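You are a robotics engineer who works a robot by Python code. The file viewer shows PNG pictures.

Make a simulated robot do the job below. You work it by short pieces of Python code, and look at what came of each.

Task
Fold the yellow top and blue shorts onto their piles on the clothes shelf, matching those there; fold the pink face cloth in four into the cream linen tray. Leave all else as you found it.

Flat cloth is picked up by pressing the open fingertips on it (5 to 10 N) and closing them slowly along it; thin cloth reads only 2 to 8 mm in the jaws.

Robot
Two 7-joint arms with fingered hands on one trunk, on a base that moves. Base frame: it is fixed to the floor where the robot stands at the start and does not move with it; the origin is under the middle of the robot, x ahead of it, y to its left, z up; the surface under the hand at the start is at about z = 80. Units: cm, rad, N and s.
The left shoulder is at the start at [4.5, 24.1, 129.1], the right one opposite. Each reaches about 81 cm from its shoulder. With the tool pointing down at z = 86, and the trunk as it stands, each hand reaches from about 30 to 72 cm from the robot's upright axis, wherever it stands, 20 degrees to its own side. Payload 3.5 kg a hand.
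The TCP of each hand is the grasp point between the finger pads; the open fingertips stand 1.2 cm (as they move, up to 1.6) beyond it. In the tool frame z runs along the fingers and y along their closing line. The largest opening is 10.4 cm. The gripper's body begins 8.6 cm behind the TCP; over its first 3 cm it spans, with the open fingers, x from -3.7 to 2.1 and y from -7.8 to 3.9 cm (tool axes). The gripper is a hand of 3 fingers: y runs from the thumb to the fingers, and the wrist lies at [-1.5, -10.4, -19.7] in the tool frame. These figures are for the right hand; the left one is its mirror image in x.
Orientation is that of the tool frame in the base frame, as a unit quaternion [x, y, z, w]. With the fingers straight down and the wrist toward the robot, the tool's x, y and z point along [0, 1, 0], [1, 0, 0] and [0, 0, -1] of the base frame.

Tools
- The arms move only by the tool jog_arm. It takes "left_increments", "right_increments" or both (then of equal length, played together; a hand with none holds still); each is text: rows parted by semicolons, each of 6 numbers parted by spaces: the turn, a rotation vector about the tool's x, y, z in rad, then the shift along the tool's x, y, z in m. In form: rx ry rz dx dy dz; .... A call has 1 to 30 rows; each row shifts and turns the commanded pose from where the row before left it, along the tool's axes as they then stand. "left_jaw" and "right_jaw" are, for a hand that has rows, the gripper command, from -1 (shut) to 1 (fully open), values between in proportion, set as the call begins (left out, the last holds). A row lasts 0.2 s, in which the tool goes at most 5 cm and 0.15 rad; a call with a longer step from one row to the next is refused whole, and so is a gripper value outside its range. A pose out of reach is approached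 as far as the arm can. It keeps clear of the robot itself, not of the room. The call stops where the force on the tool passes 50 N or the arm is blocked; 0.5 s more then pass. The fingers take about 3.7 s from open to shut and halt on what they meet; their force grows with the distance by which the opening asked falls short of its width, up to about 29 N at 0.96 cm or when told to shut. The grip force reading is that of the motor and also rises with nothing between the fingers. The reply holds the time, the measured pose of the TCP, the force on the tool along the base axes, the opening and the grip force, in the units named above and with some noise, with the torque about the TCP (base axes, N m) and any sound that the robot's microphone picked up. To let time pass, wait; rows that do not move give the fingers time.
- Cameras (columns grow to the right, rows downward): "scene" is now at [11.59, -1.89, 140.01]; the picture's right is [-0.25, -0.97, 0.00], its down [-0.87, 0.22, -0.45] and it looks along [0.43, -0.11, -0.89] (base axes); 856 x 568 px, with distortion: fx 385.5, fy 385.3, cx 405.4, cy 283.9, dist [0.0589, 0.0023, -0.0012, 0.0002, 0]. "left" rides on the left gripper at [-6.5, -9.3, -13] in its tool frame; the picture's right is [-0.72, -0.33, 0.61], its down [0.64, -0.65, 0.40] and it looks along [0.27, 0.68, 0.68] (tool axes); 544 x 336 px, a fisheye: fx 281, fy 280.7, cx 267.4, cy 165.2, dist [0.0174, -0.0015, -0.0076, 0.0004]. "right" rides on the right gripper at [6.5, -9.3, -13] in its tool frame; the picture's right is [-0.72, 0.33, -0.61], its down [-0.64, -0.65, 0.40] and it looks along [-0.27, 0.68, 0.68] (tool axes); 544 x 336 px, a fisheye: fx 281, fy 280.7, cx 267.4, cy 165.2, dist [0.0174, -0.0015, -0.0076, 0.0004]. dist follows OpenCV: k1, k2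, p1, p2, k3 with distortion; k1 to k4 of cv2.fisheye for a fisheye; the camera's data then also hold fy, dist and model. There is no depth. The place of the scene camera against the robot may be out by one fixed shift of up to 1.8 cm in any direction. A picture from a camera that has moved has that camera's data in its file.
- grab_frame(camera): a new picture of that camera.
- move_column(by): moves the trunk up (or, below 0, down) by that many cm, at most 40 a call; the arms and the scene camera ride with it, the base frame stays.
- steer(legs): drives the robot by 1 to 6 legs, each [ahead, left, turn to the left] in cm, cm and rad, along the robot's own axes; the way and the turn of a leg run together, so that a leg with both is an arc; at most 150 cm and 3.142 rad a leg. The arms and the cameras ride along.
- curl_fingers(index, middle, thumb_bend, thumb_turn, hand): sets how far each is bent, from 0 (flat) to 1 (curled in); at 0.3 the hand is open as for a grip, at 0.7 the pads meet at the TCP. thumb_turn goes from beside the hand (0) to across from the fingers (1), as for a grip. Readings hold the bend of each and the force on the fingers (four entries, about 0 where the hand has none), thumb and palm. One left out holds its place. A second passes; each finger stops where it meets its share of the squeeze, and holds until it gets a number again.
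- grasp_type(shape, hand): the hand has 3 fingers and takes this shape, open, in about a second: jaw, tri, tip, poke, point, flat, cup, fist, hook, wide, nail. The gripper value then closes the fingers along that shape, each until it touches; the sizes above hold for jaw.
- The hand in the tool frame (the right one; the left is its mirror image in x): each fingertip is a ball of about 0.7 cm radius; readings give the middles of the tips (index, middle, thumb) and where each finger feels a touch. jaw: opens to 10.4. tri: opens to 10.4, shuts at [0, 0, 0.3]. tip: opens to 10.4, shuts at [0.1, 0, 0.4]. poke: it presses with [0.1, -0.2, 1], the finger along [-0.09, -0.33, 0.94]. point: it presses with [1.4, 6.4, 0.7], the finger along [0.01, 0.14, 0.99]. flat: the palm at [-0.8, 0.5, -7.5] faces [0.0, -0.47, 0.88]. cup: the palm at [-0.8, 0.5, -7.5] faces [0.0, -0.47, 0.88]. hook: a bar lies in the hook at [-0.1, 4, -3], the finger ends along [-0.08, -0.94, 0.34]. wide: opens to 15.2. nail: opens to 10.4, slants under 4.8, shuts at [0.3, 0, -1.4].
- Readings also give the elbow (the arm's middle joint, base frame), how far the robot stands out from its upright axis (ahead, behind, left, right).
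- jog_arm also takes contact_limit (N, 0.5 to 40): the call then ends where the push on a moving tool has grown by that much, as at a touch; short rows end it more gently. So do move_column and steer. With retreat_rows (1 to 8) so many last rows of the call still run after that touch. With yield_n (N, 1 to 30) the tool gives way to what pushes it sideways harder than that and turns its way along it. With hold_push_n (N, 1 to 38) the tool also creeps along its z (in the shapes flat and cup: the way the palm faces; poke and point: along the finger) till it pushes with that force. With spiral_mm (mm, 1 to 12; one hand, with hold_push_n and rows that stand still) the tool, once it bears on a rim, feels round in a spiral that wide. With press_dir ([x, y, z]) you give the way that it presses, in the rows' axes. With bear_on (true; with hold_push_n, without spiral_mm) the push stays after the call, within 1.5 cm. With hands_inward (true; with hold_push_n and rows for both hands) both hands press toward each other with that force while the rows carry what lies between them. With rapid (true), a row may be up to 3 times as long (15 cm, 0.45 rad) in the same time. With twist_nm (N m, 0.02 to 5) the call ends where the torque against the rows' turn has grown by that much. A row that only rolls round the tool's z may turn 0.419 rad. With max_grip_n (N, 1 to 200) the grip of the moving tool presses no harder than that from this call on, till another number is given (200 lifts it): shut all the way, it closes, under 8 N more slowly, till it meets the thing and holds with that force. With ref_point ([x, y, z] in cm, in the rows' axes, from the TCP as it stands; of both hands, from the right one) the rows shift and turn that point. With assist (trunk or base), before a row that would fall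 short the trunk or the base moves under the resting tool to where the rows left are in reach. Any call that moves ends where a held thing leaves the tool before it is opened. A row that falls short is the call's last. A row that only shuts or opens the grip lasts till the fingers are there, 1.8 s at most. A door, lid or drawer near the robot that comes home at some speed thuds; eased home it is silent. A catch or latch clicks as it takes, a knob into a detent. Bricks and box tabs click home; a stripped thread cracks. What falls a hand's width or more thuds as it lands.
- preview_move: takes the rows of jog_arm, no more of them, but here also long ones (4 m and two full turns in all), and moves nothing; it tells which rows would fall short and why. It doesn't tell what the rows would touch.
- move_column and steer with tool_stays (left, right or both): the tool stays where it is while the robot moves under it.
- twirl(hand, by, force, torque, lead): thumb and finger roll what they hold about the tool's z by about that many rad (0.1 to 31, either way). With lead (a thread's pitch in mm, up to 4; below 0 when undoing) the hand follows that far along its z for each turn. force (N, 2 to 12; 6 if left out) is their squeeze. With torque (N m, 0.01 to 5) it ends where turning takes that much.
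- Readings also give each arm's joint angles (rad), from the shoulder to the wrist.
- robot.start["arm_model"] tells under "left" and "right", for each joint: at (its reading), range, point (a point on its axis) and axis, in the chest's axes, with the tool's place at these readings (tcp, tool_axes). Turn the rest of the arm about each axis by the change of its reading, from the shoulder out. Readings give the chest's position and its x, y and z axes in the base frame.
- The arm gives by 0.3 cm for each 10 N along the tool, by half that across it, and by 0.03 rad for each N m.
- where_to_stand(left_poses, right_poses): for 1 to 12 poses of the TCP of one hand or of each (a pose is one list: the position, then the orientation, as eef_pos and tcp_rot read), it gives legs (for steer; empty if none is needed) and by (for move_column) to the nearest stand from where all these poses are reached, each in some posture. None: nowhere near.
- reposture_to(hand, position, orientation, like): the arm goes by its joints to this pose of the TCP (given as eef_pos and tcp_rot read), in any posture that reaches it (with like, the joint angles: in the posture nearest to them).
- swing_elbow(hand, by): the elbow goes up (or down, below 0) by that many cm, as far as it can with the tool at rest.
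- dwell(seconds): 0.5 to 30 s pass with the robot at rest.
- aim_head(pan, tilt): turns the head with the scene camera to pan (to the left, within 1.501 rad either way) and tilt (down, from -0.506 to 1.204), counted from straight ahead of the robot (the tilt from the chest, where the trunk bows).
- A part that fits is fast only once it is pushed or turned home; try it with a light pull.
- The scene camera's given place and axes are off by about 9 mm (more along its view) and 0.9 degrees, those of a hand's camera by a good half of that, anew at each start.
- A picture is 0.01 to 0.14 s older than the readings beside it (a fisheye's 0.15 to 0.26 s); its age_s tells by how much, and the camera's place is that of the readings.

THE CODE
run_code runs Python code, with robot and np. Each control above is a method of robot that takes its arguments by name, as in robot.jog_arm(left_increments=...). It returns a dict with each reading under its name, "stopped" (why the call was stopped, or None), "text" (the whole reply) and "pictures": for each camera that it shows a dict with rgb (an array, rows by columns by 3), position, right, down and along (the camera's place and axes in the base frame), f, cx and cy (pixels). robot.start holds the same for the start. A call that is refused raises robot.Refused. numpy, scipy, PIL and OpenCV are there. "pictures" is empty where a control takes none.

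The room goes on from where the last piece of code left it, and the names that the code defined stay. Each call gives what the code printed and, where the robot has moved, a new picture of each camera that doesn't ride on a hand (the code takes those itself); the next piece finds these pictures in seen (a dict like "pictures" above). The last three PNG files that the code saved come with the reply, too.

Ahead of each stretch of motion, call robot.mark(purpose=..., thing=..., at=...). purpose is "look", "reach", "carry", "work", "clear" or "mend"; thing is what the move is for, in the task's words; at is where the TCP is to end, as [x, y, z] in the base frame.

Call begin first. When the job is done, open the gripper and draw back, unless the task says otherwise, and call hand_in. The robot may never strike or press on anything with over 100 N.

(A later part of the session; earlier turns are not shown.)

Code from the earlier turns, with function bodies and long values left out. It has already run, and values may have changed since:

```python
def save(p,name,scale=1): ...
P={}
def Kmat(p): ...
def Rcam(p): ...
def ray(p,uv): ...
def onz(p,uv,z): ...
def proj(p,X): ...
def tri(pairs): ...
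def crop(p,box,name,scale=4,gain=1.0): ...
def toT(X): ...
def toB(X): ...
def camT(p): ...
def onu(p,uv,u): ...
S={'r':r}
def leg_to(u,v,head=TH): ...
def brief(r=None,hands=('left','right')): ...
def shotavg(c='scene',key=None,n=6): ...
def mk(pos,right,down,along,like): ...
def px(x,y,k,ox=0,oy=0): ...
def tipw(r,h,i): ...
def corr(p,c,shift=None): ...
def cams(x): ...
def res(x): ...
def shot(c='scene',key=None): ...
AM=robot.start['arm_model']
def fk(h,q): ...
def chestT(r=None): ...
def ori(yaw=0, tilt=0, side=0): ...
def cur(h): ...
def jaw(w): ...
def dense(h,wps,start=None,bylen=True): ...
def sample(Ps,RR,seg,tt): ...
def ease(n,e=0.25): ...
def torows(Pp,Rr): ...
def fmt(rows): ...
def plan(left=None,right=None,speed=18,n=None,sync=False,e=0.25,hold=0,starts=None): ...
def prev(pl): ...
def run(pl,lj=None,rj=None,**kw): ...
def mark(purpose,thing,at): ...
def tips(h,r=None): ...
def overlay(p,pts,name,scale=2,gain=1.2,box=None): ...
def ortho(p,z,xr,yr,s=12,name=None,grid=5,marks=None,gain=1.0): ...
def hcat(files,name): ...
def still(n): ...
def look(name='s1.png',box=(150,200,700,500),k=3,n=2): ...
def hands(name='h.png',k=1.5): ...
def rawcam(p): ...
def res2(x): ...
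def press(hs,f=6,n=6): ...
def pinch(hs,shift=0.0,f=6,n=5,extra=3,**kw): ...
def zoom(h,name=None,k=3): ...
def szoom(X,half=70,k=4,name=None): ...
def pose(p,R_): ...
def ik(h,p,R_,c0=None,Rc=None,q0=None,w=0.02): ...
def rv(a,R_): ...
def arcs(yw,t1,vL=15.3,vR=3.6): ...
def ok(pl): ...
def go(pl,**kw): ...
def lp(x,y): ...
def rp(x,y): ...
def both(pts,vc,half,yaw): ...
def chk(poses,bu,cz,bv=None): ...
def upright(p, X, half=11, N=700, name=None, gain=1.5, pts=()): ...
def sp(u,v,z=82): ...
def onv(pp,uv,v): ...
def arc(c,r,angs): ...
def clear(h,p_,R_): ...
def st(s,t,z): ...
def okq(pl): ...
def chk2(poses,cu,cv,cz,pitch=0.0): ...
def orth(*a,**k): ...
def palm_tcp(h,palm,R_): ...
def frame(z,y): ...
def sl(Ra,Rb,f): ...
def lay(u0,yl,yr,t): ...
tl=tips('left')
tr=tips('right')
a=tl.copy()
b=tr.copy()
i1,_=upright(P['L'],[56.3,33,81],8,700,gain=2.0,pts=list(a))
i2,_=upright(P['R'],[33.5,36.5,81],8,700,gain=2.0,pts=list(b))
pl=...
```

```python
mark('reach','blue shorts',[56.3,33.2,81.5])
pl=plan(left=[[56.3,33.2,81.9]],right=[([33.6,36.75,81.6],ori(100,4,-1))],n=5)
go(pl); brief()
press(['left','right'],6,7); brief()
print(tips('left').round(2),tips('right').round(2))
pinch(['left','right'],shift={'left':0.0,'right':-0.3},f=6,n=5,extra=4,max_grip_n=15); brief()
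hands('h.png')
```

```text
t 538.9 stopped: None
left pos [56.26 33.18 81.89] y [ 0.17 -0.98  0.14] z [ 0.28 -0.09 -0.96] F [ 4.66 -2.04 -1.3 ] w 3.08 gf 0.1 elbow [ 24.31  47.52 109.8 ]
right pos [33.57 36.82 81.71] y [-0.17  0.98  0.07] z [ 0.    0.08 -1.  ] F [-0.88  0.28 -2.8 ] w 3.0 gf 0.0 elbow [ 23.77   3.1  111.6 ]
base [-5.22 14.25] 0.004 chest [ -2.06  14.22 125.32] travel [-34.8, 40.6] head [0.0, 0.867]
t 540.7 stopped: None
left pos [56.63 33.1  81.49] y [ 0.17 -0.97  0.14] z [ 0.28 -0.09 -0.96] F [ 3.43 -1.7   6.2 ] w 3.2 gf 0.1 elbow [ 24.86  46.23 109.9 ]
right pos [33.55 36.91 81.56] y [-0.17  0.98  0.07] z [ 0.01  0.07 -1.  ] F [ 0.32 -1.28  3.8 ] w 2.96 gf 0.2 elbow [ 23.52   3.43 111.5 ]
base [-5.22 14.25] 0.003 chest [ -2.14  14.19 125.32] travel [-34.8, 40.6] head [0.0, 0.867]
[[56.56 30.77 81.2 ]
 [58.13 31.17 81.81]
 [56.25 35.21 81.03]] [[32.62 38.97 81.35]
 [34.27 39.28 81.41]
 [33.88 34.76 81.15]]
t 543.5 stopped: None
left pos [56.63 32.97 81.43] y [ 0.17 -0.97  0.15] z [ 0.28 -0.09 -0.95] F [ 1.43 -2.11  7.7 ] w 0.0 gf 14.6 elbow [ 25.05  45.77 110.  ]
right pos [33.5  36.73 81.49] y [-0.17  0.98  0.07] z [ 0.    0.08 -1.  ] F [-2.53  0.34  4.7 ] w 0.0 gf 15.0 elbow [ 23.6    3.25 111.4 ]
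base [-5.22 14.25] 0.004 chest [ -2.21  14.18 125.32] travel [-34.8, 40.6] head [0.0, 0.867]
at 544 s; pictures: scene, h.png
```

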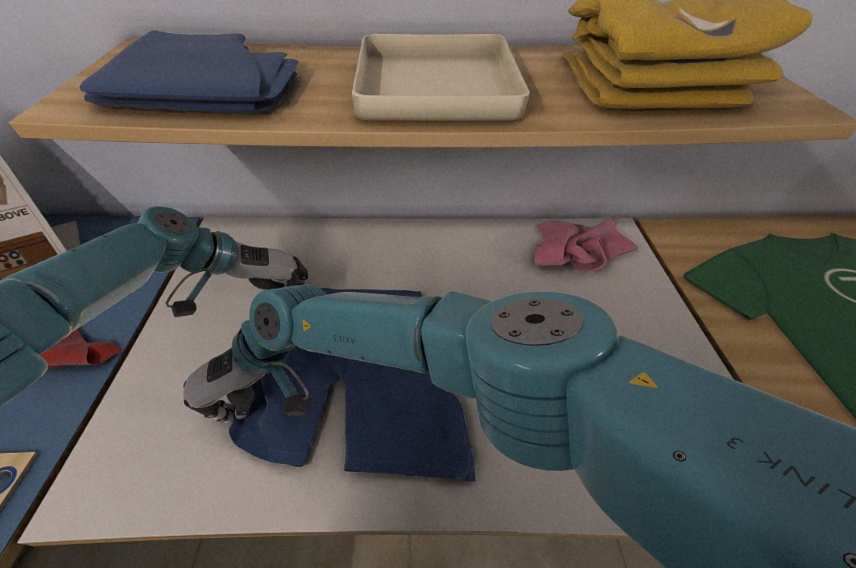

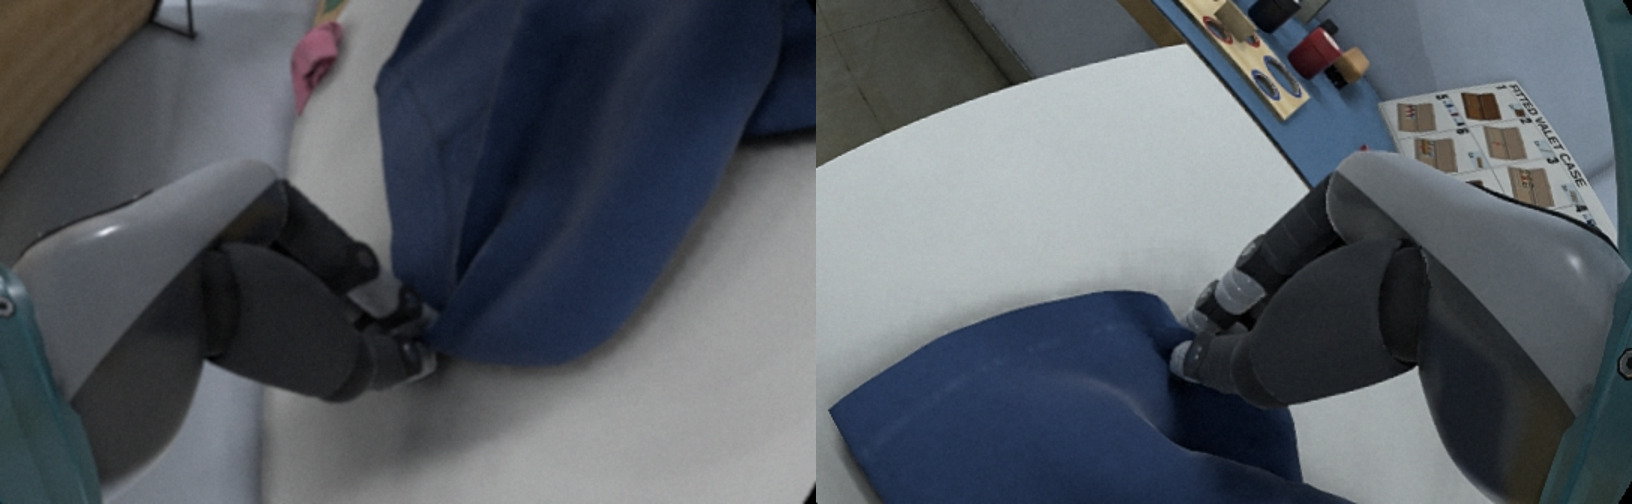

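```python
mark('work','blue shorts',[55,11,83])
pl=plan(left=[[56.5,33,84],([56.3,32.5,87],ori(-80,8,15))],right=[[33,37,84],([30,38,87.5],ori(98,4))],speed=10,sync=True)
go(pl); brief()
hands('h.png')
```

```text
t 545.0 stopped: None
left pos [56.3  32.58 86.47] y [ 0.17 -0.98  0.14] z [ 0.27 -0.09 -0.96] F [ 3.98 -1.46 -1.1 ] w 0.0 gf 6.9 elbow [ 23.96  50.41 111.4 ]
right pos [30.13 37.81 87.1 ] y [-0.14  0.99  0.07] z [-0.01  0.07 -1.  ] F [ 0.01 -0.54 -3.7 ] w 0.0 gf 15.2 elbow [ 25.55   0.16 112.4 ]
base [-5.22 14.25] 0.004 chest [ -2.07  14.22 125.36] travel [-34.8, 40.6] head [0.0, 0.867]
at 545 s; pictures: scene, h.png
```

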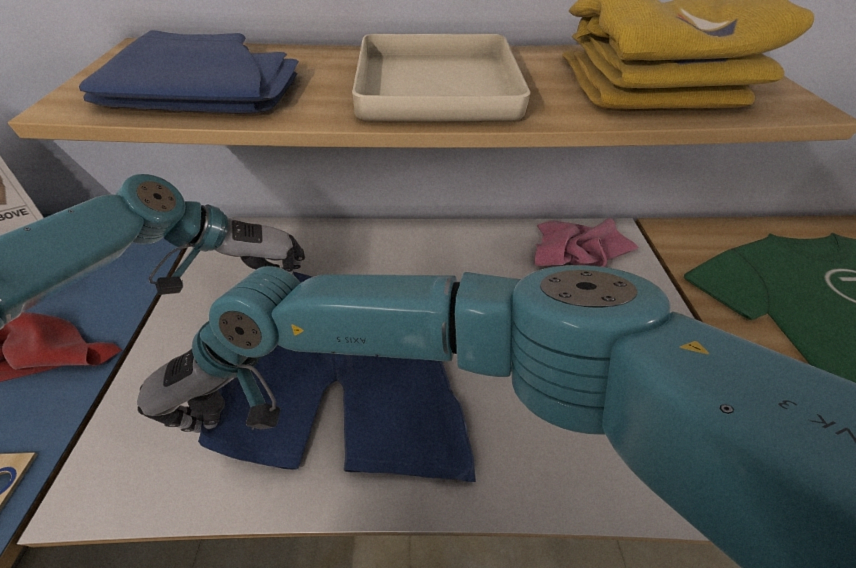

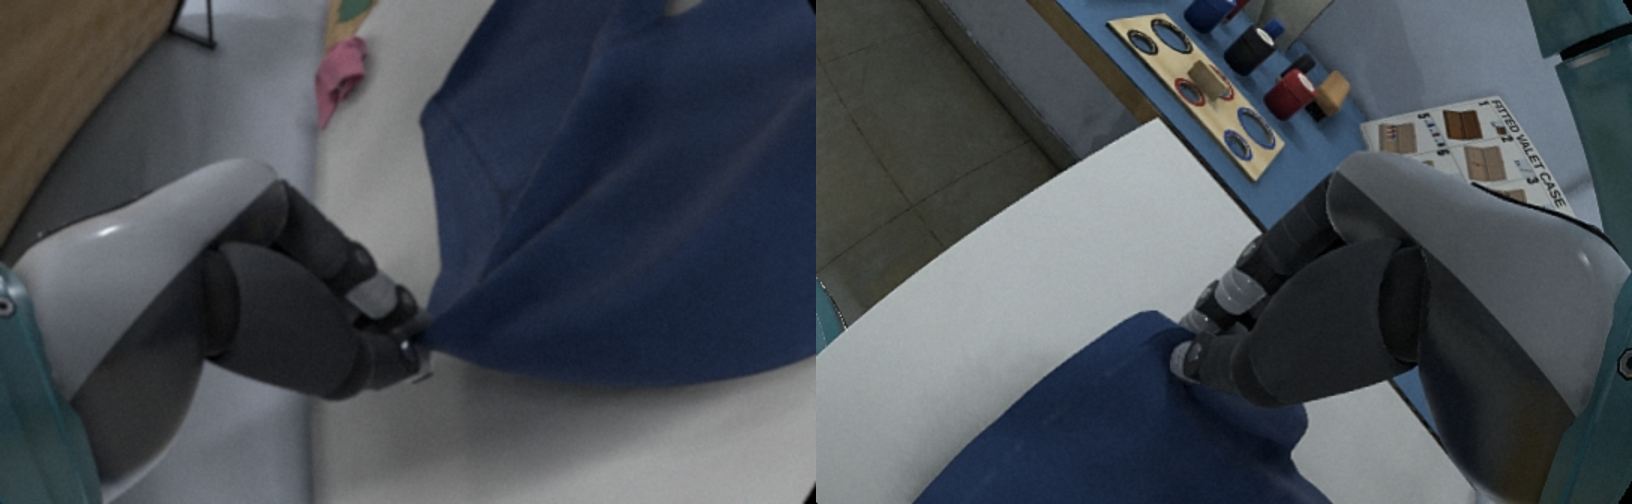

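```python
Lw=[([56,29,89.5],ori(-81,6,16)),([55.7,22,91.5],ori(-84,0,20)),([55.4,15.5,88.5],ori(-85,-7,22)),([55.2,12,84.5],ori(-86,-12,24))]
Rw=[([28,34.5,93.5],ori(95,4)),([27,22.5,98],ori(85,8)),([26.7,11.5,92.5],ori(74,12)),([26.6,7,85.5],ori(66,15))]
pl=plan(left=Lw,right=Rw,speed=13,sync=True)
print(okq(pl))
go(pl); brief()
p=shotavg('scene','cur',4)
ortho(p,80.5,(15,70),(-10,45),s=14,name='o.png',gain=2.0)
hands('h.png')
```

```text
True
t 549.7 stopped: None
left pos [55.04 11.84 84.49] y [ 0.07 -0.98 -0.21] z [ 0.39  0.22 -0.9 ] F [ 2.08 -3.9  -2.3 ] w 0.0 gf 14.6 elbow [ 27.46  34.95 112.9 ]
right pos [26.68  7.01 85.69] y [0.4  0.88 0.26] z [ 0.12  0.24 -0.96] F [ 3.44  0.59 -1.7 ] w 0.0 gf 15.0 elbow [  0.06 -25.05  99.  ]
base [-5.22 14.25] 0.004 chest [ -2.05  14.23 125.34] travel [-34.8, 40.6] head [0.0, 0.867]
at 550 s; pictures: scene, o.png, h.png
```

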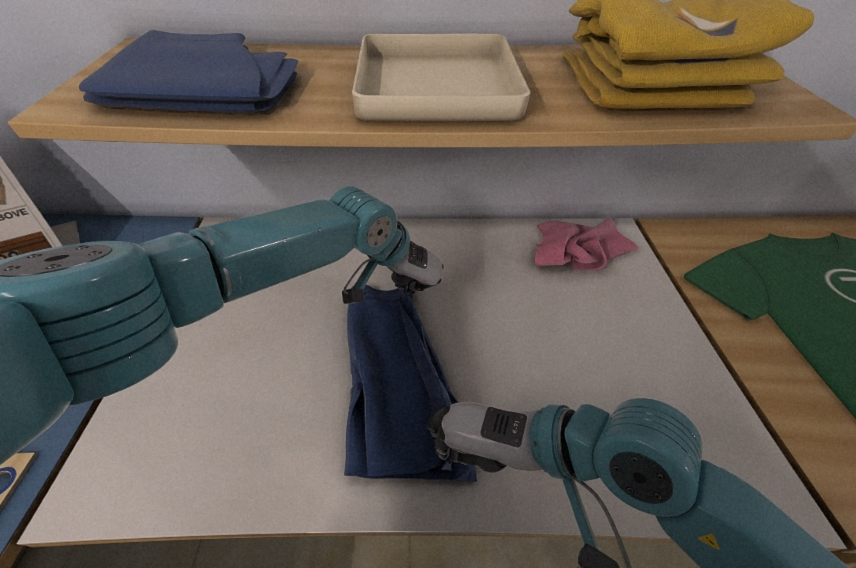

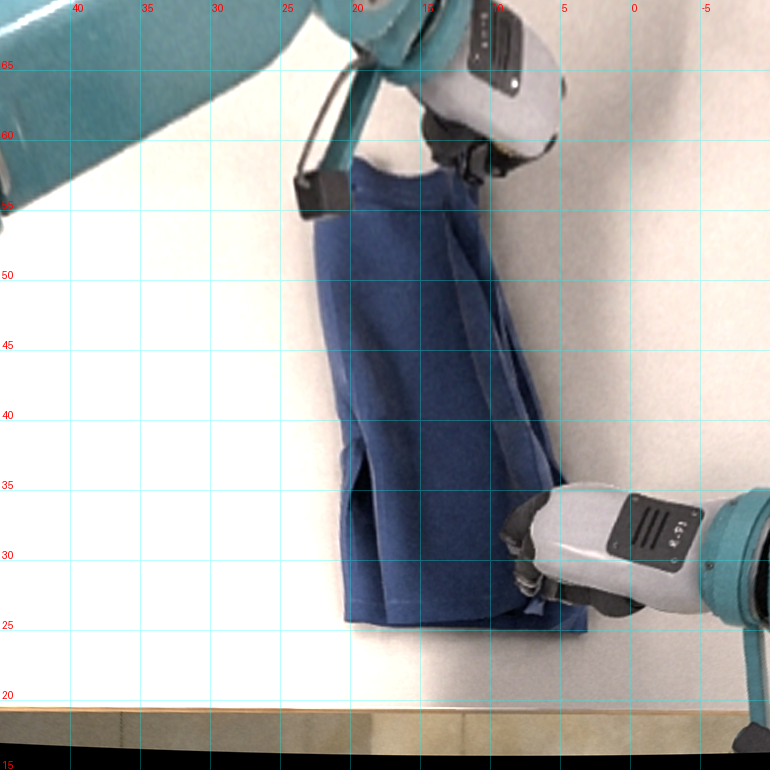

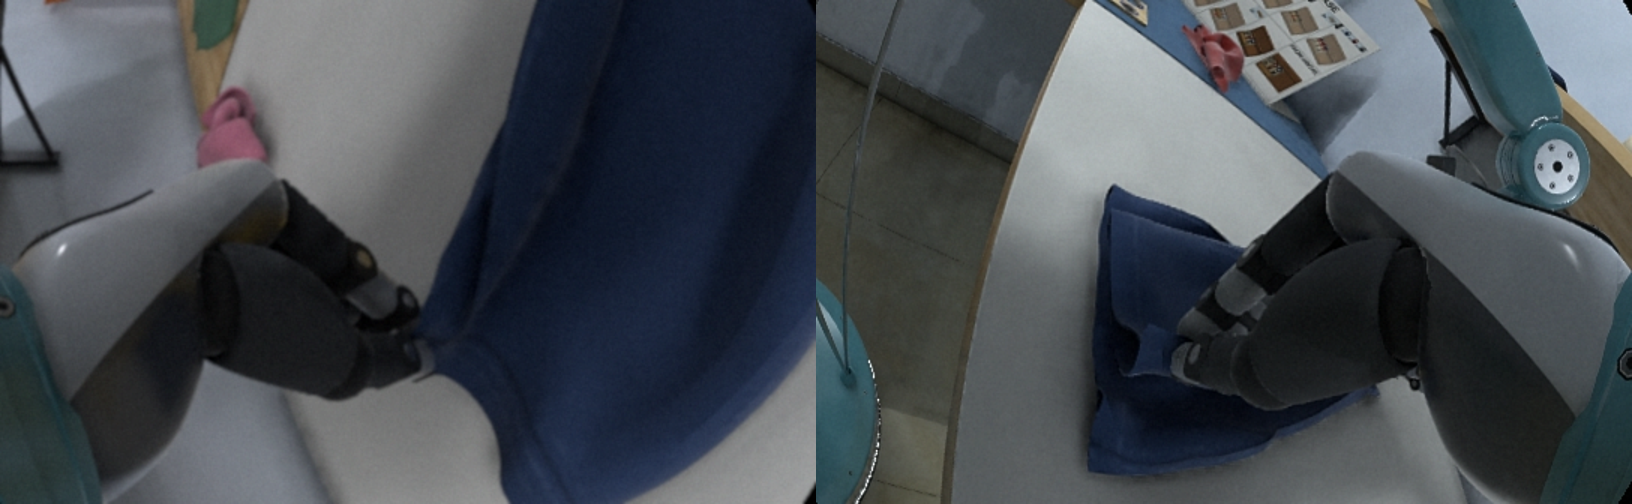

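```python
p=shotavg('scene','cur',8)
i0=overlay(p,[],None,4.5,2.2,(325,260,500,495))
i1,_=upright(P['R'],[27,10,82],13,1057,gain=2.4)
hcat([i0,i1],'o.png')
i2,_=upright(P['L'],[50,13,82],13,900,gain=2.6,name='h.png',pts=[[56.4,9.2,80.5]])
```

```text
at 550 s; pictures: o.png, h.png
```

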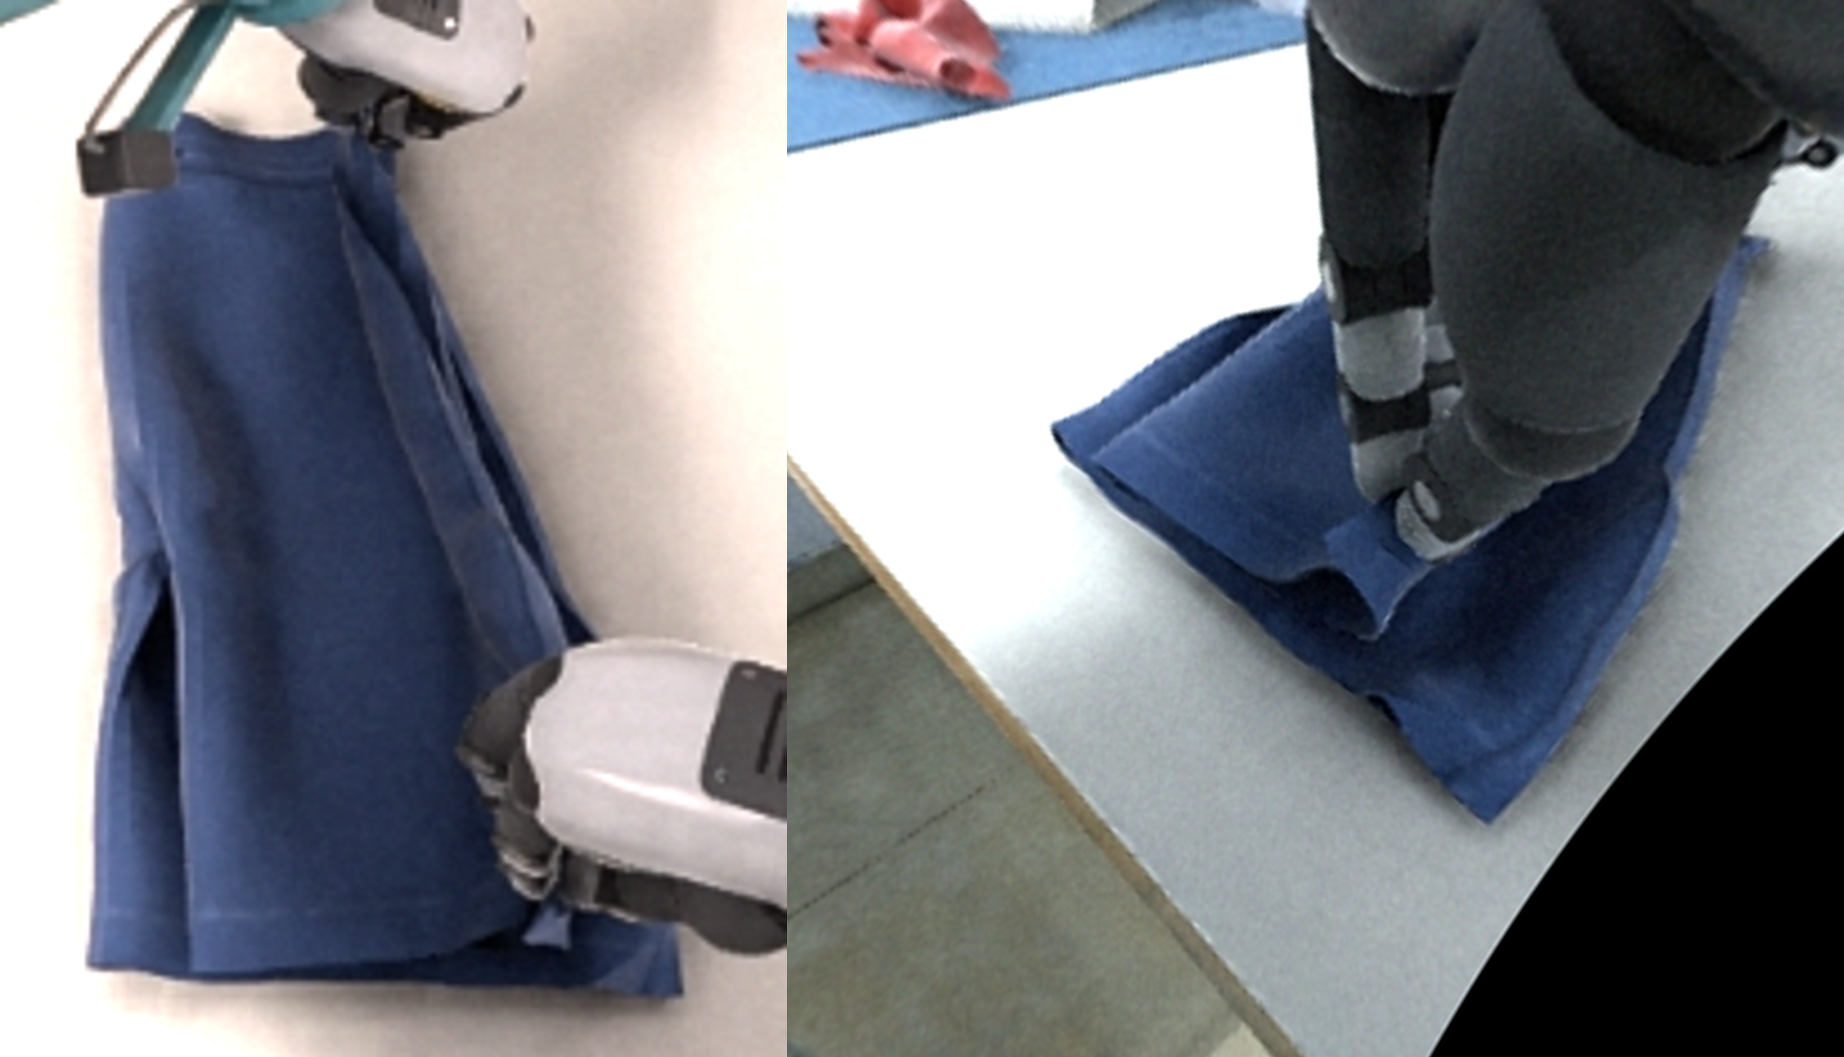

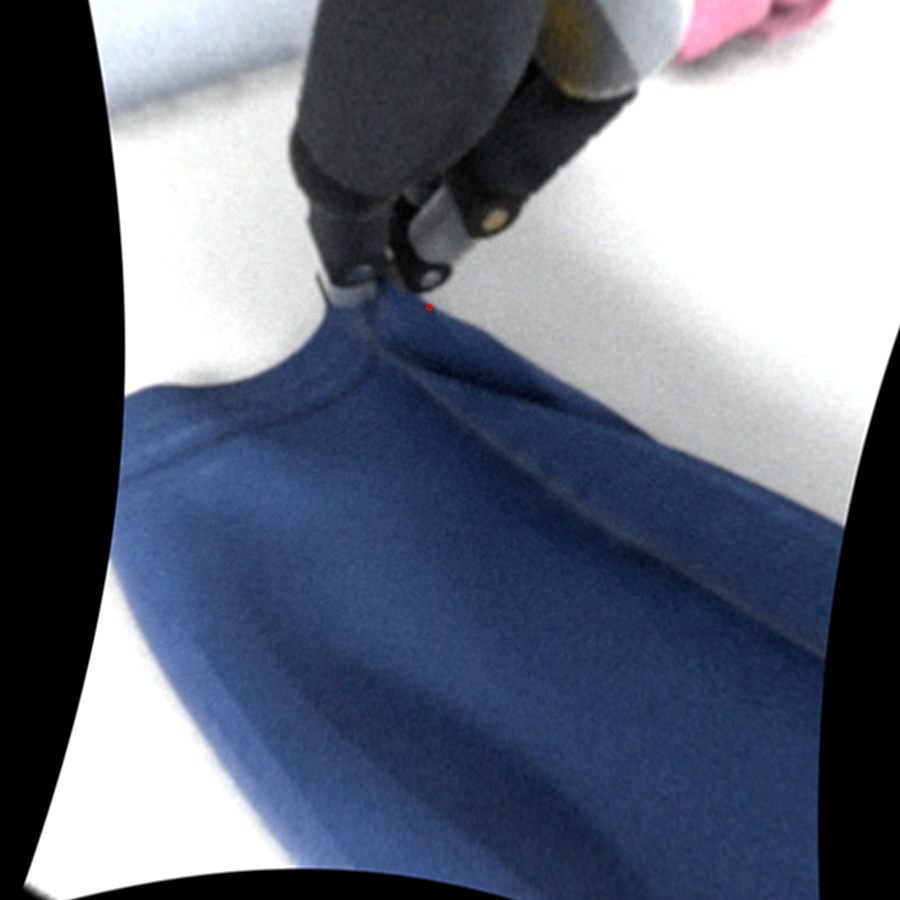

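```python
R_=shotavg('right','R',10)
i1,bk=upright(R_,[25.5,15,81],6.5,1000,gain=3.0)
i0=overlay(p,[],None,12,2.6,(338,410,410,490))
hcat([i0,i1],'o.png')
print(R_['position'])
```

```text
[15.85 -1.01 95.48]
at 550 s; pictures: o.png
```

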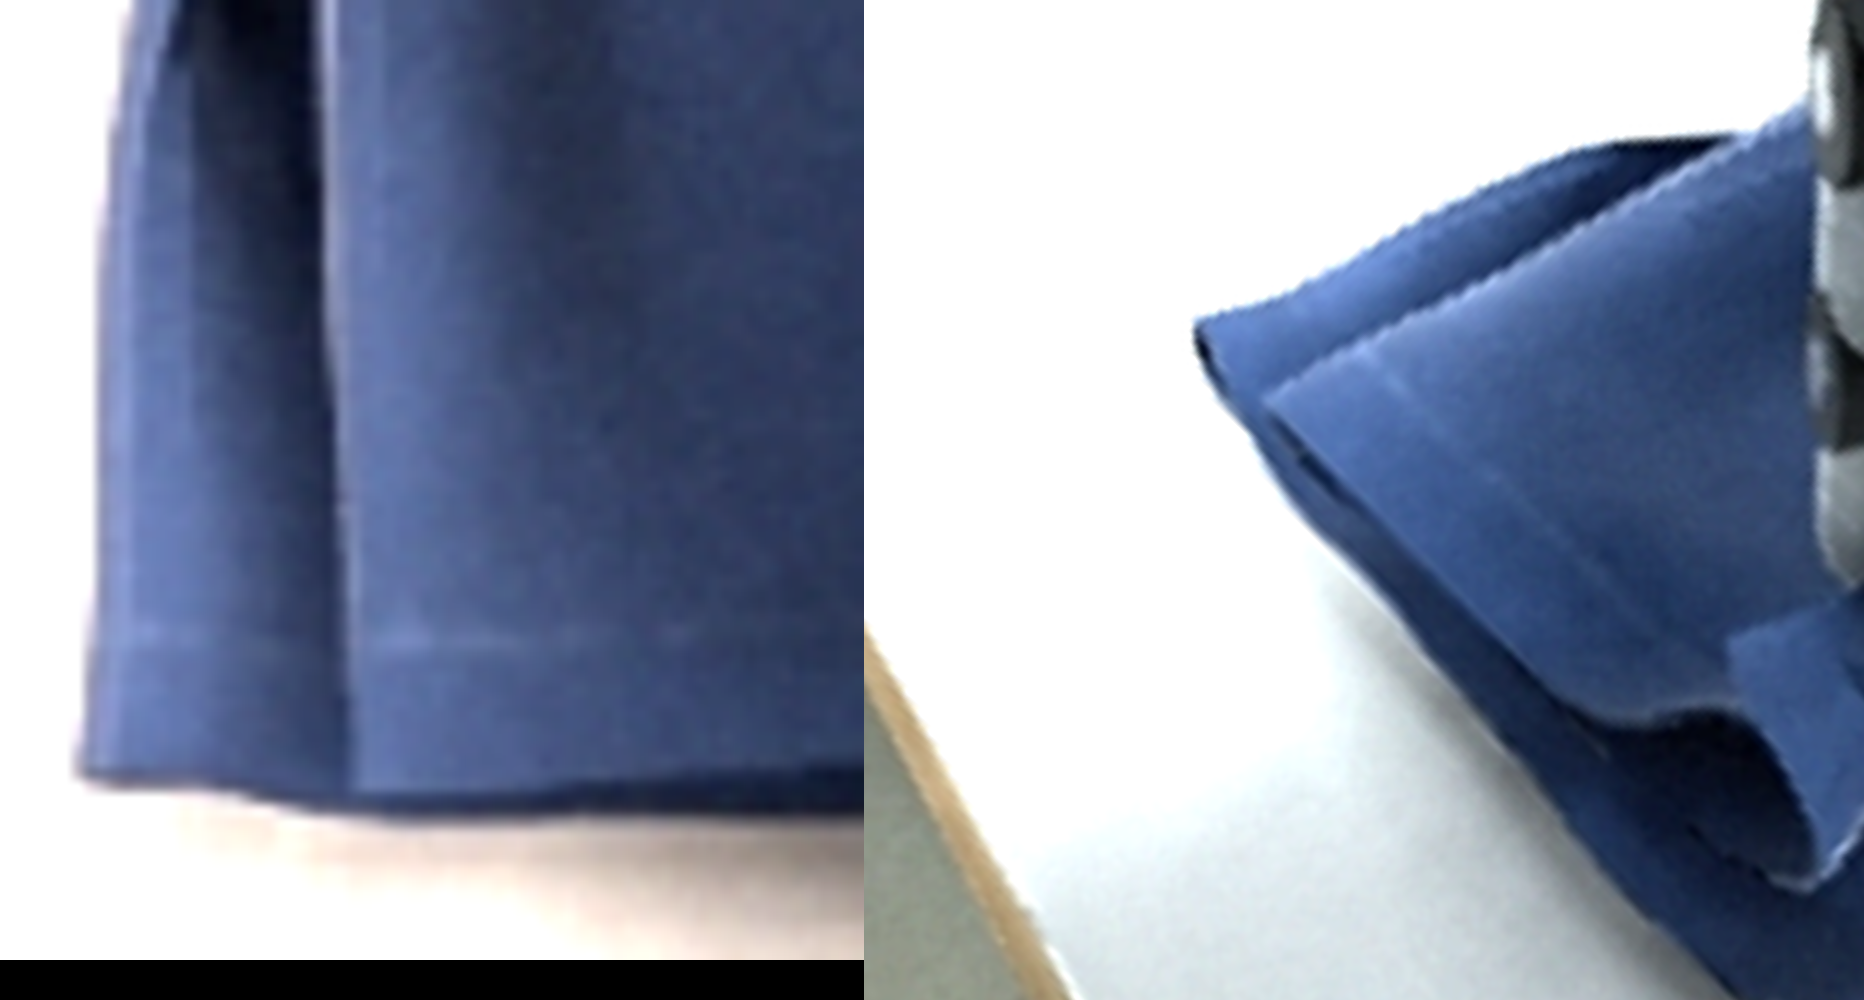

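```python
Lw=[([55.6,10.6,83.8],ori(-86,-14,24)),([55.8,9.9,82.9],ori(-86,-15,24))]
Rw=[([26.4,4.6,84.6],ori(65,17)),([26.6,2.8,83.1],ori(64,18))]
pl=plan(left=Lw,right=Rw,speed=6,sync=True)
print(okq(pl))
go(pl); brief()
p=shotavg('scene','cur',6)
overlay(p,[],'o.png',4.5,2.2,(325,260,520,495))
hands('h.png')
```

```text
True
t 551.3 stopped: None
left pos [55.59  9.81 82.91] y [ 0.06 -0.96 -0.26] z [ 0.39  0.26 -0.88] F [-1.82 -4.68 -1.9 ] w 0.0 gf 15.1 elbow [ 25.25  26.31 113.9 ]
right pos [26.8   2.84 83.23] y [0.41 0.86 0.3 ] z [ 0.13  0.27 -0.95] F [ 7.72  2.29 -0.2 ] w 0.0 gf 14.7 elbow [ -1.7  -28.08 101.1 ]
base [-5.22 14.25] 0.004 chest [ -2.07  14.24 125.39] travel [-34.8, 40.6] head [0.0, 0.867]
at 551 s; pictures: scene, o.png, h.png
```

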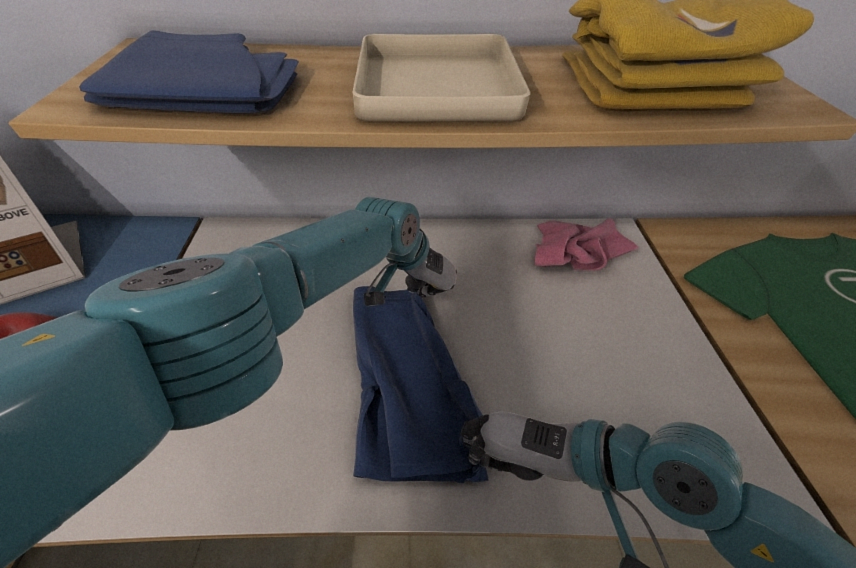

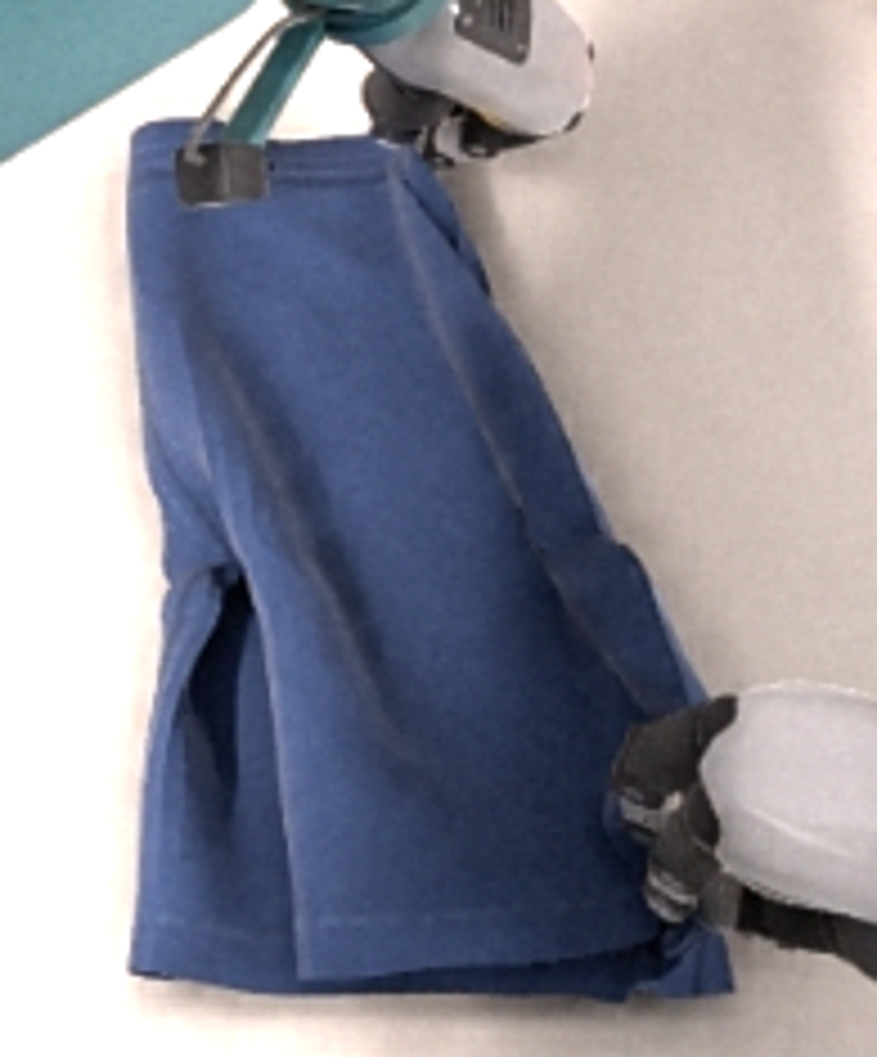

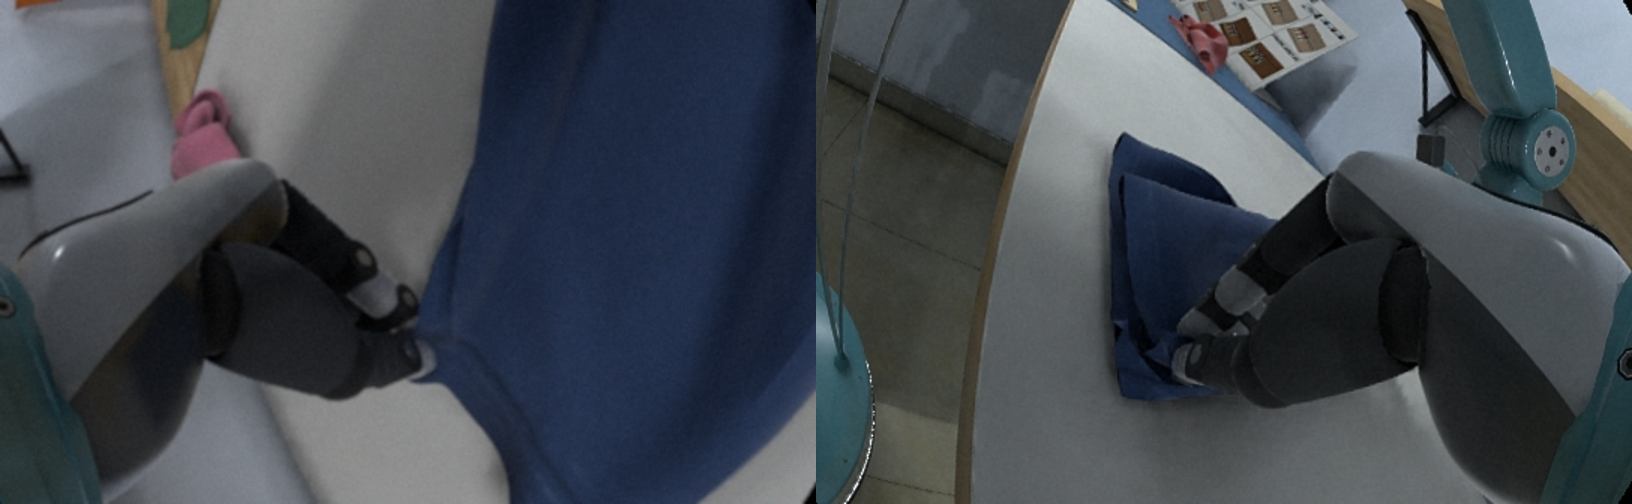

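```python
mark('clear','blue shorts',[52,6,90])
pl=plan(left=[([55.4,10.6,83.0],ori(-86,-15,24))],right=[([27.3,4.2,83.2],ori(64,18))],n=3)
go(pl); brief()
Lw=[([55.4,9.6,82.7],ori(-86,-15,24)),([55.4,7.0,82.8],ori(-86,-15,24)),([54.5,6,87],ori(-84,-12,22))]
Rw=[([27.3,3.0,82.9],ori(64,18)),([27.3,-0.8,83.0],ori(64,18)),([28,-2.5,88],ori(62,16))]
pl=plan(left=Lw,right=Rw,n=13,sync=True,e=0.3)
print(okq(pl))
go(pl,lj=jaw(2.4),rj=jaw(2.4)); brief()
p=shotavg('scene','cur',6)
overlay(p,[],'o.png',4.5,2.2,(325,260,540,495))
hands('h.png')
```

```text
t 552.3 stopped: None
left pos [55.55 10.69 82.93] y [ 0.06 -0.96 -0.26] z [ 0.39  0.27 -0.88] F [ 1.7  -5.04 -1.5 ] w 0.0 gf 15.5 elbow [ 26.29  29.25 113.3 ]
right pos [27.13  4.21 83.14] y [0.42 0.85 0.31] z [ 0.13  0.28 -0.95] F [ 3.03 -0.24 -1.1 ] w 0.0 gf 15.2 elbow [ -1.44 -26.88 100.2 ]
base [-5.22 14.25] 0.003 chest [ -2.05  14.27 125.35] travel [-34.8, 40.6] head [0.0, 0.867]
left hand would fall short: row 4, 5, 7 (row 4: the arm is stretched; short by 0.6 cm and 0.0 rad; another pos
left hand would fall short: row 4, 5, 7 (row 4: the arm is stretched; short by 0.6 cm and 0.0 rad; another posture of the arm reaches the last pose; with assist the robot looks for a place from which the rows are in reach)
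left fingertips at the last pose, as now bent (base frame): [[52.2, -15.5, 86.3], [53.9, -16.2, 86.9], [53.2, -14.7, 86.8]]
right fingertips at the last pose, as now bent (base frame): [[24.9, -12.7, 87.5], [25.9, -13.6, 87.5], [24.3, -13.8, 87.2]]
Traceback (most recent call last):
  File "code175", line 8, in <module>
    go(pl,lj=jaw(2.4),rj=jaw(2.4)); brief()
    ~~^^^^^^^^^^^^^^^^^^^^^^^^^^^^
  File "code43", line 9, in go
    if not ok(pl): raise RuntimeError('short')
                   ^^^^^^^^^^^^^^^^^^^^^^^^^^^
RuntimeError: short
at 552 s; pictures: scene
```

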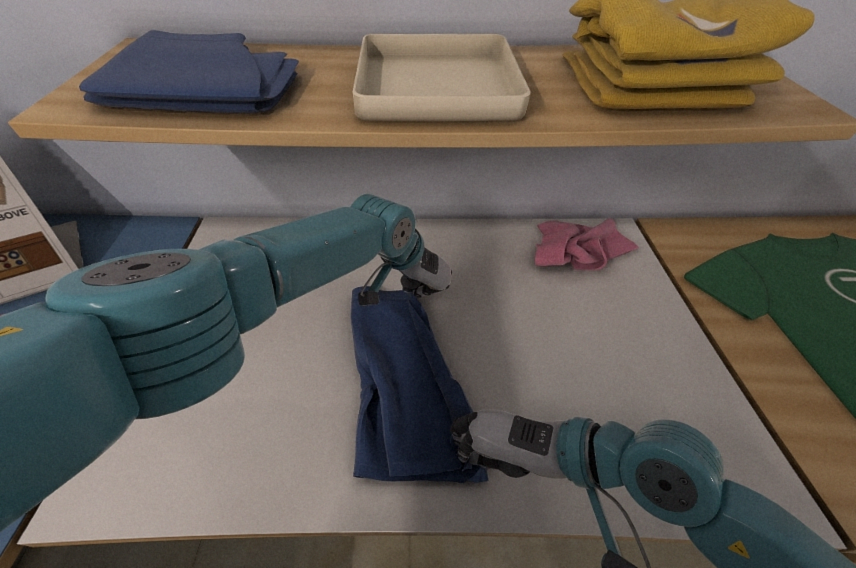

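```python
Lw=[([55.3,9.7,82.7],ori(-86,-11,26)),([55.1,7.4,82.8],ori(-85,-5,29)),([54,7,87],ori(-82,-2,27))]
Rw=[([27.3,3.0,82.9],ori(64,18)),([27.3,-0.8,83.0],ori(64,18)),([28,-2.5,88],ori(62,16))]
pl=plan(left=Lw,right=Rw,n=13,sync=True,e=0.3)
print(okq(pl))
go(pl,lj=jaw(2.4),rj=jaw(2.4)); brief()
p=shotavg('scene','cur',6)
overlay(p,[],'o.png',4.5,2.2,(325,260,540,495))
hands('h.png')
```

```text
True
t 555.3 stopped: None
left pos [54.12  7.17 87.01] y [ 0.14 -0.99 -0.04] z [ 0.45  0.1  -0.89] F [ 5.8  -3.19 -1.5 ] w 2.57 gf 0.2 elbow [ 27.49  36.16 112.9 ]
right pos [27.82 -2.46 87.8 ] y [0.45 0.85 0.28] z [ 0.13  0.25 -0.96] F [-0.62 -0.59 -1.2 ] w 2.5 gf 0.1 elbow [ -1.22 -32.55 105.2 ]
base [-5.22 14.25] 0.004 chest [ -2.07  14.25 125.4 ] travel [-34.8, 40.6] head [0.0, 0.867]
at 555 s; pictures: scene, o.png, h.png
```

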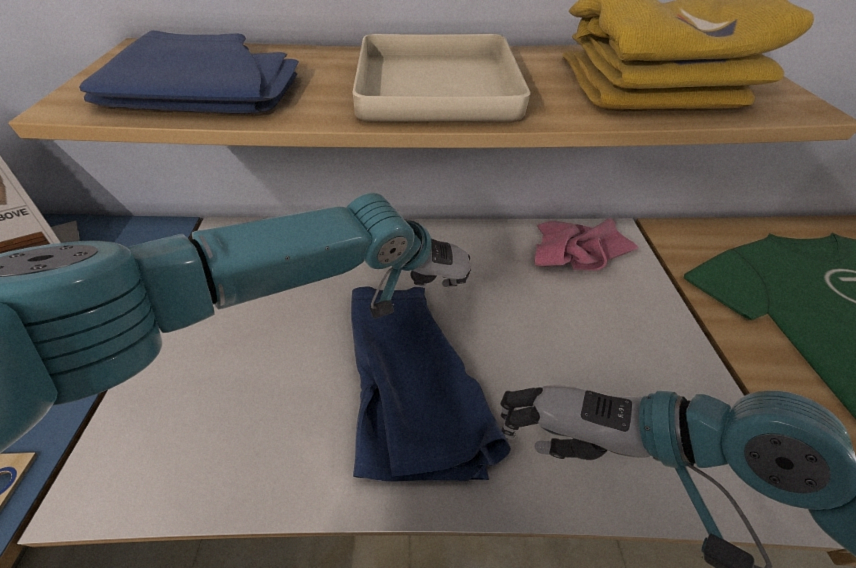

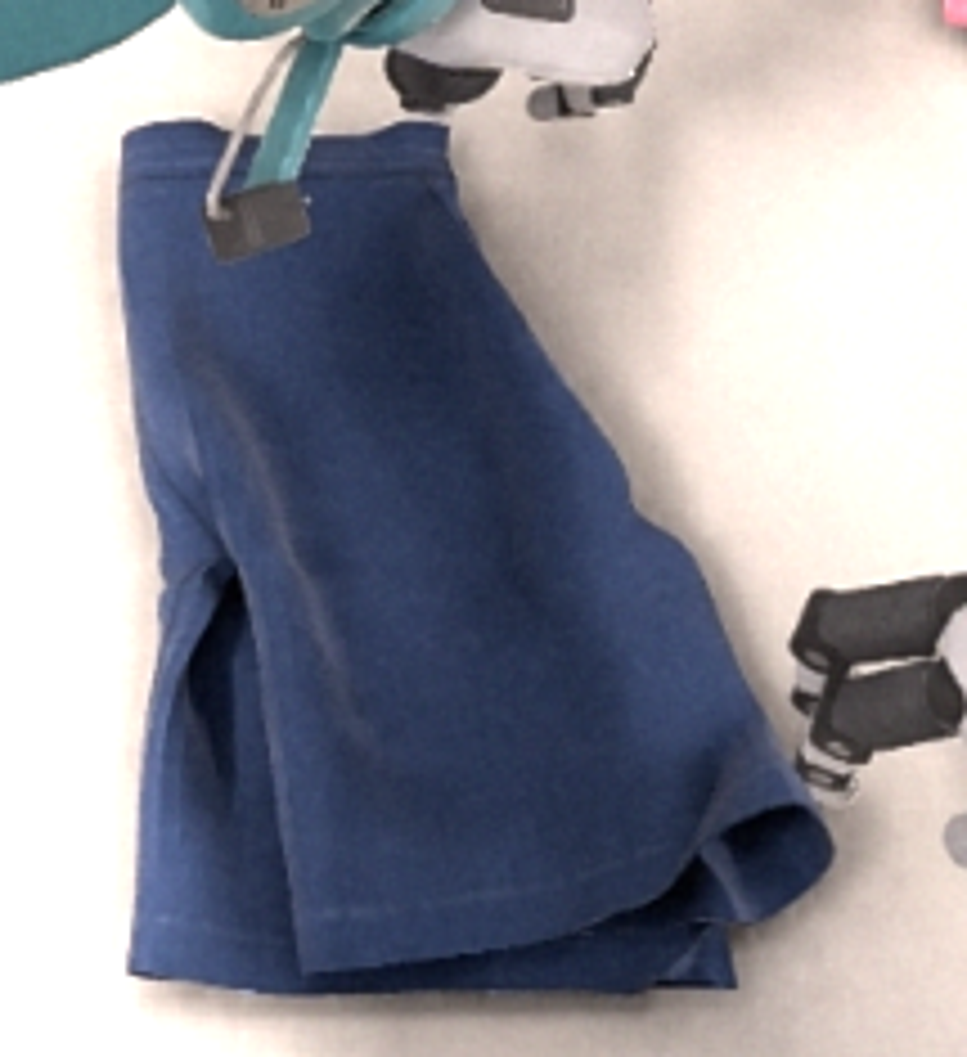

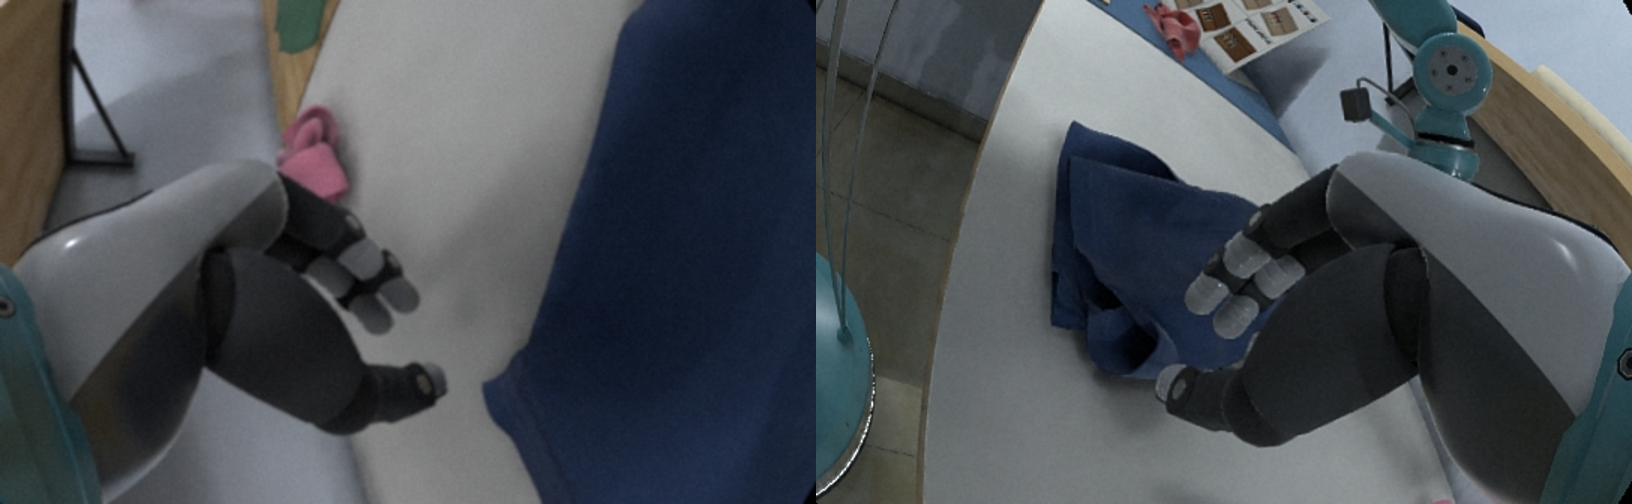

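```python
L=shotavg('left','L',8)
i1,bk=upright(L,[55,12,81.5],8,900,gain=3.0)
i0=overlay(p,[],None,10,2.6,(345,270,440,330))
hcat([i0,i1],'o.png')
print(L['position'])
ortho(p,81.5,(15,65),(-10,30),s=18,name='h.png',gain=2.2)
print({k:v for k,v in S['r'].items() if 'out' in k})
```

```text
[41.06 14.12 95.98]
{"left joints allow a turn about the tool's z of": [0.524, -1.571], "right joints allow a turn about the tool's z of": [0.873, -4.538], 'stands out': [62.0, 24.0, 30.0, 54.0]}
at 555 s; pictures: o.png, h.png
```

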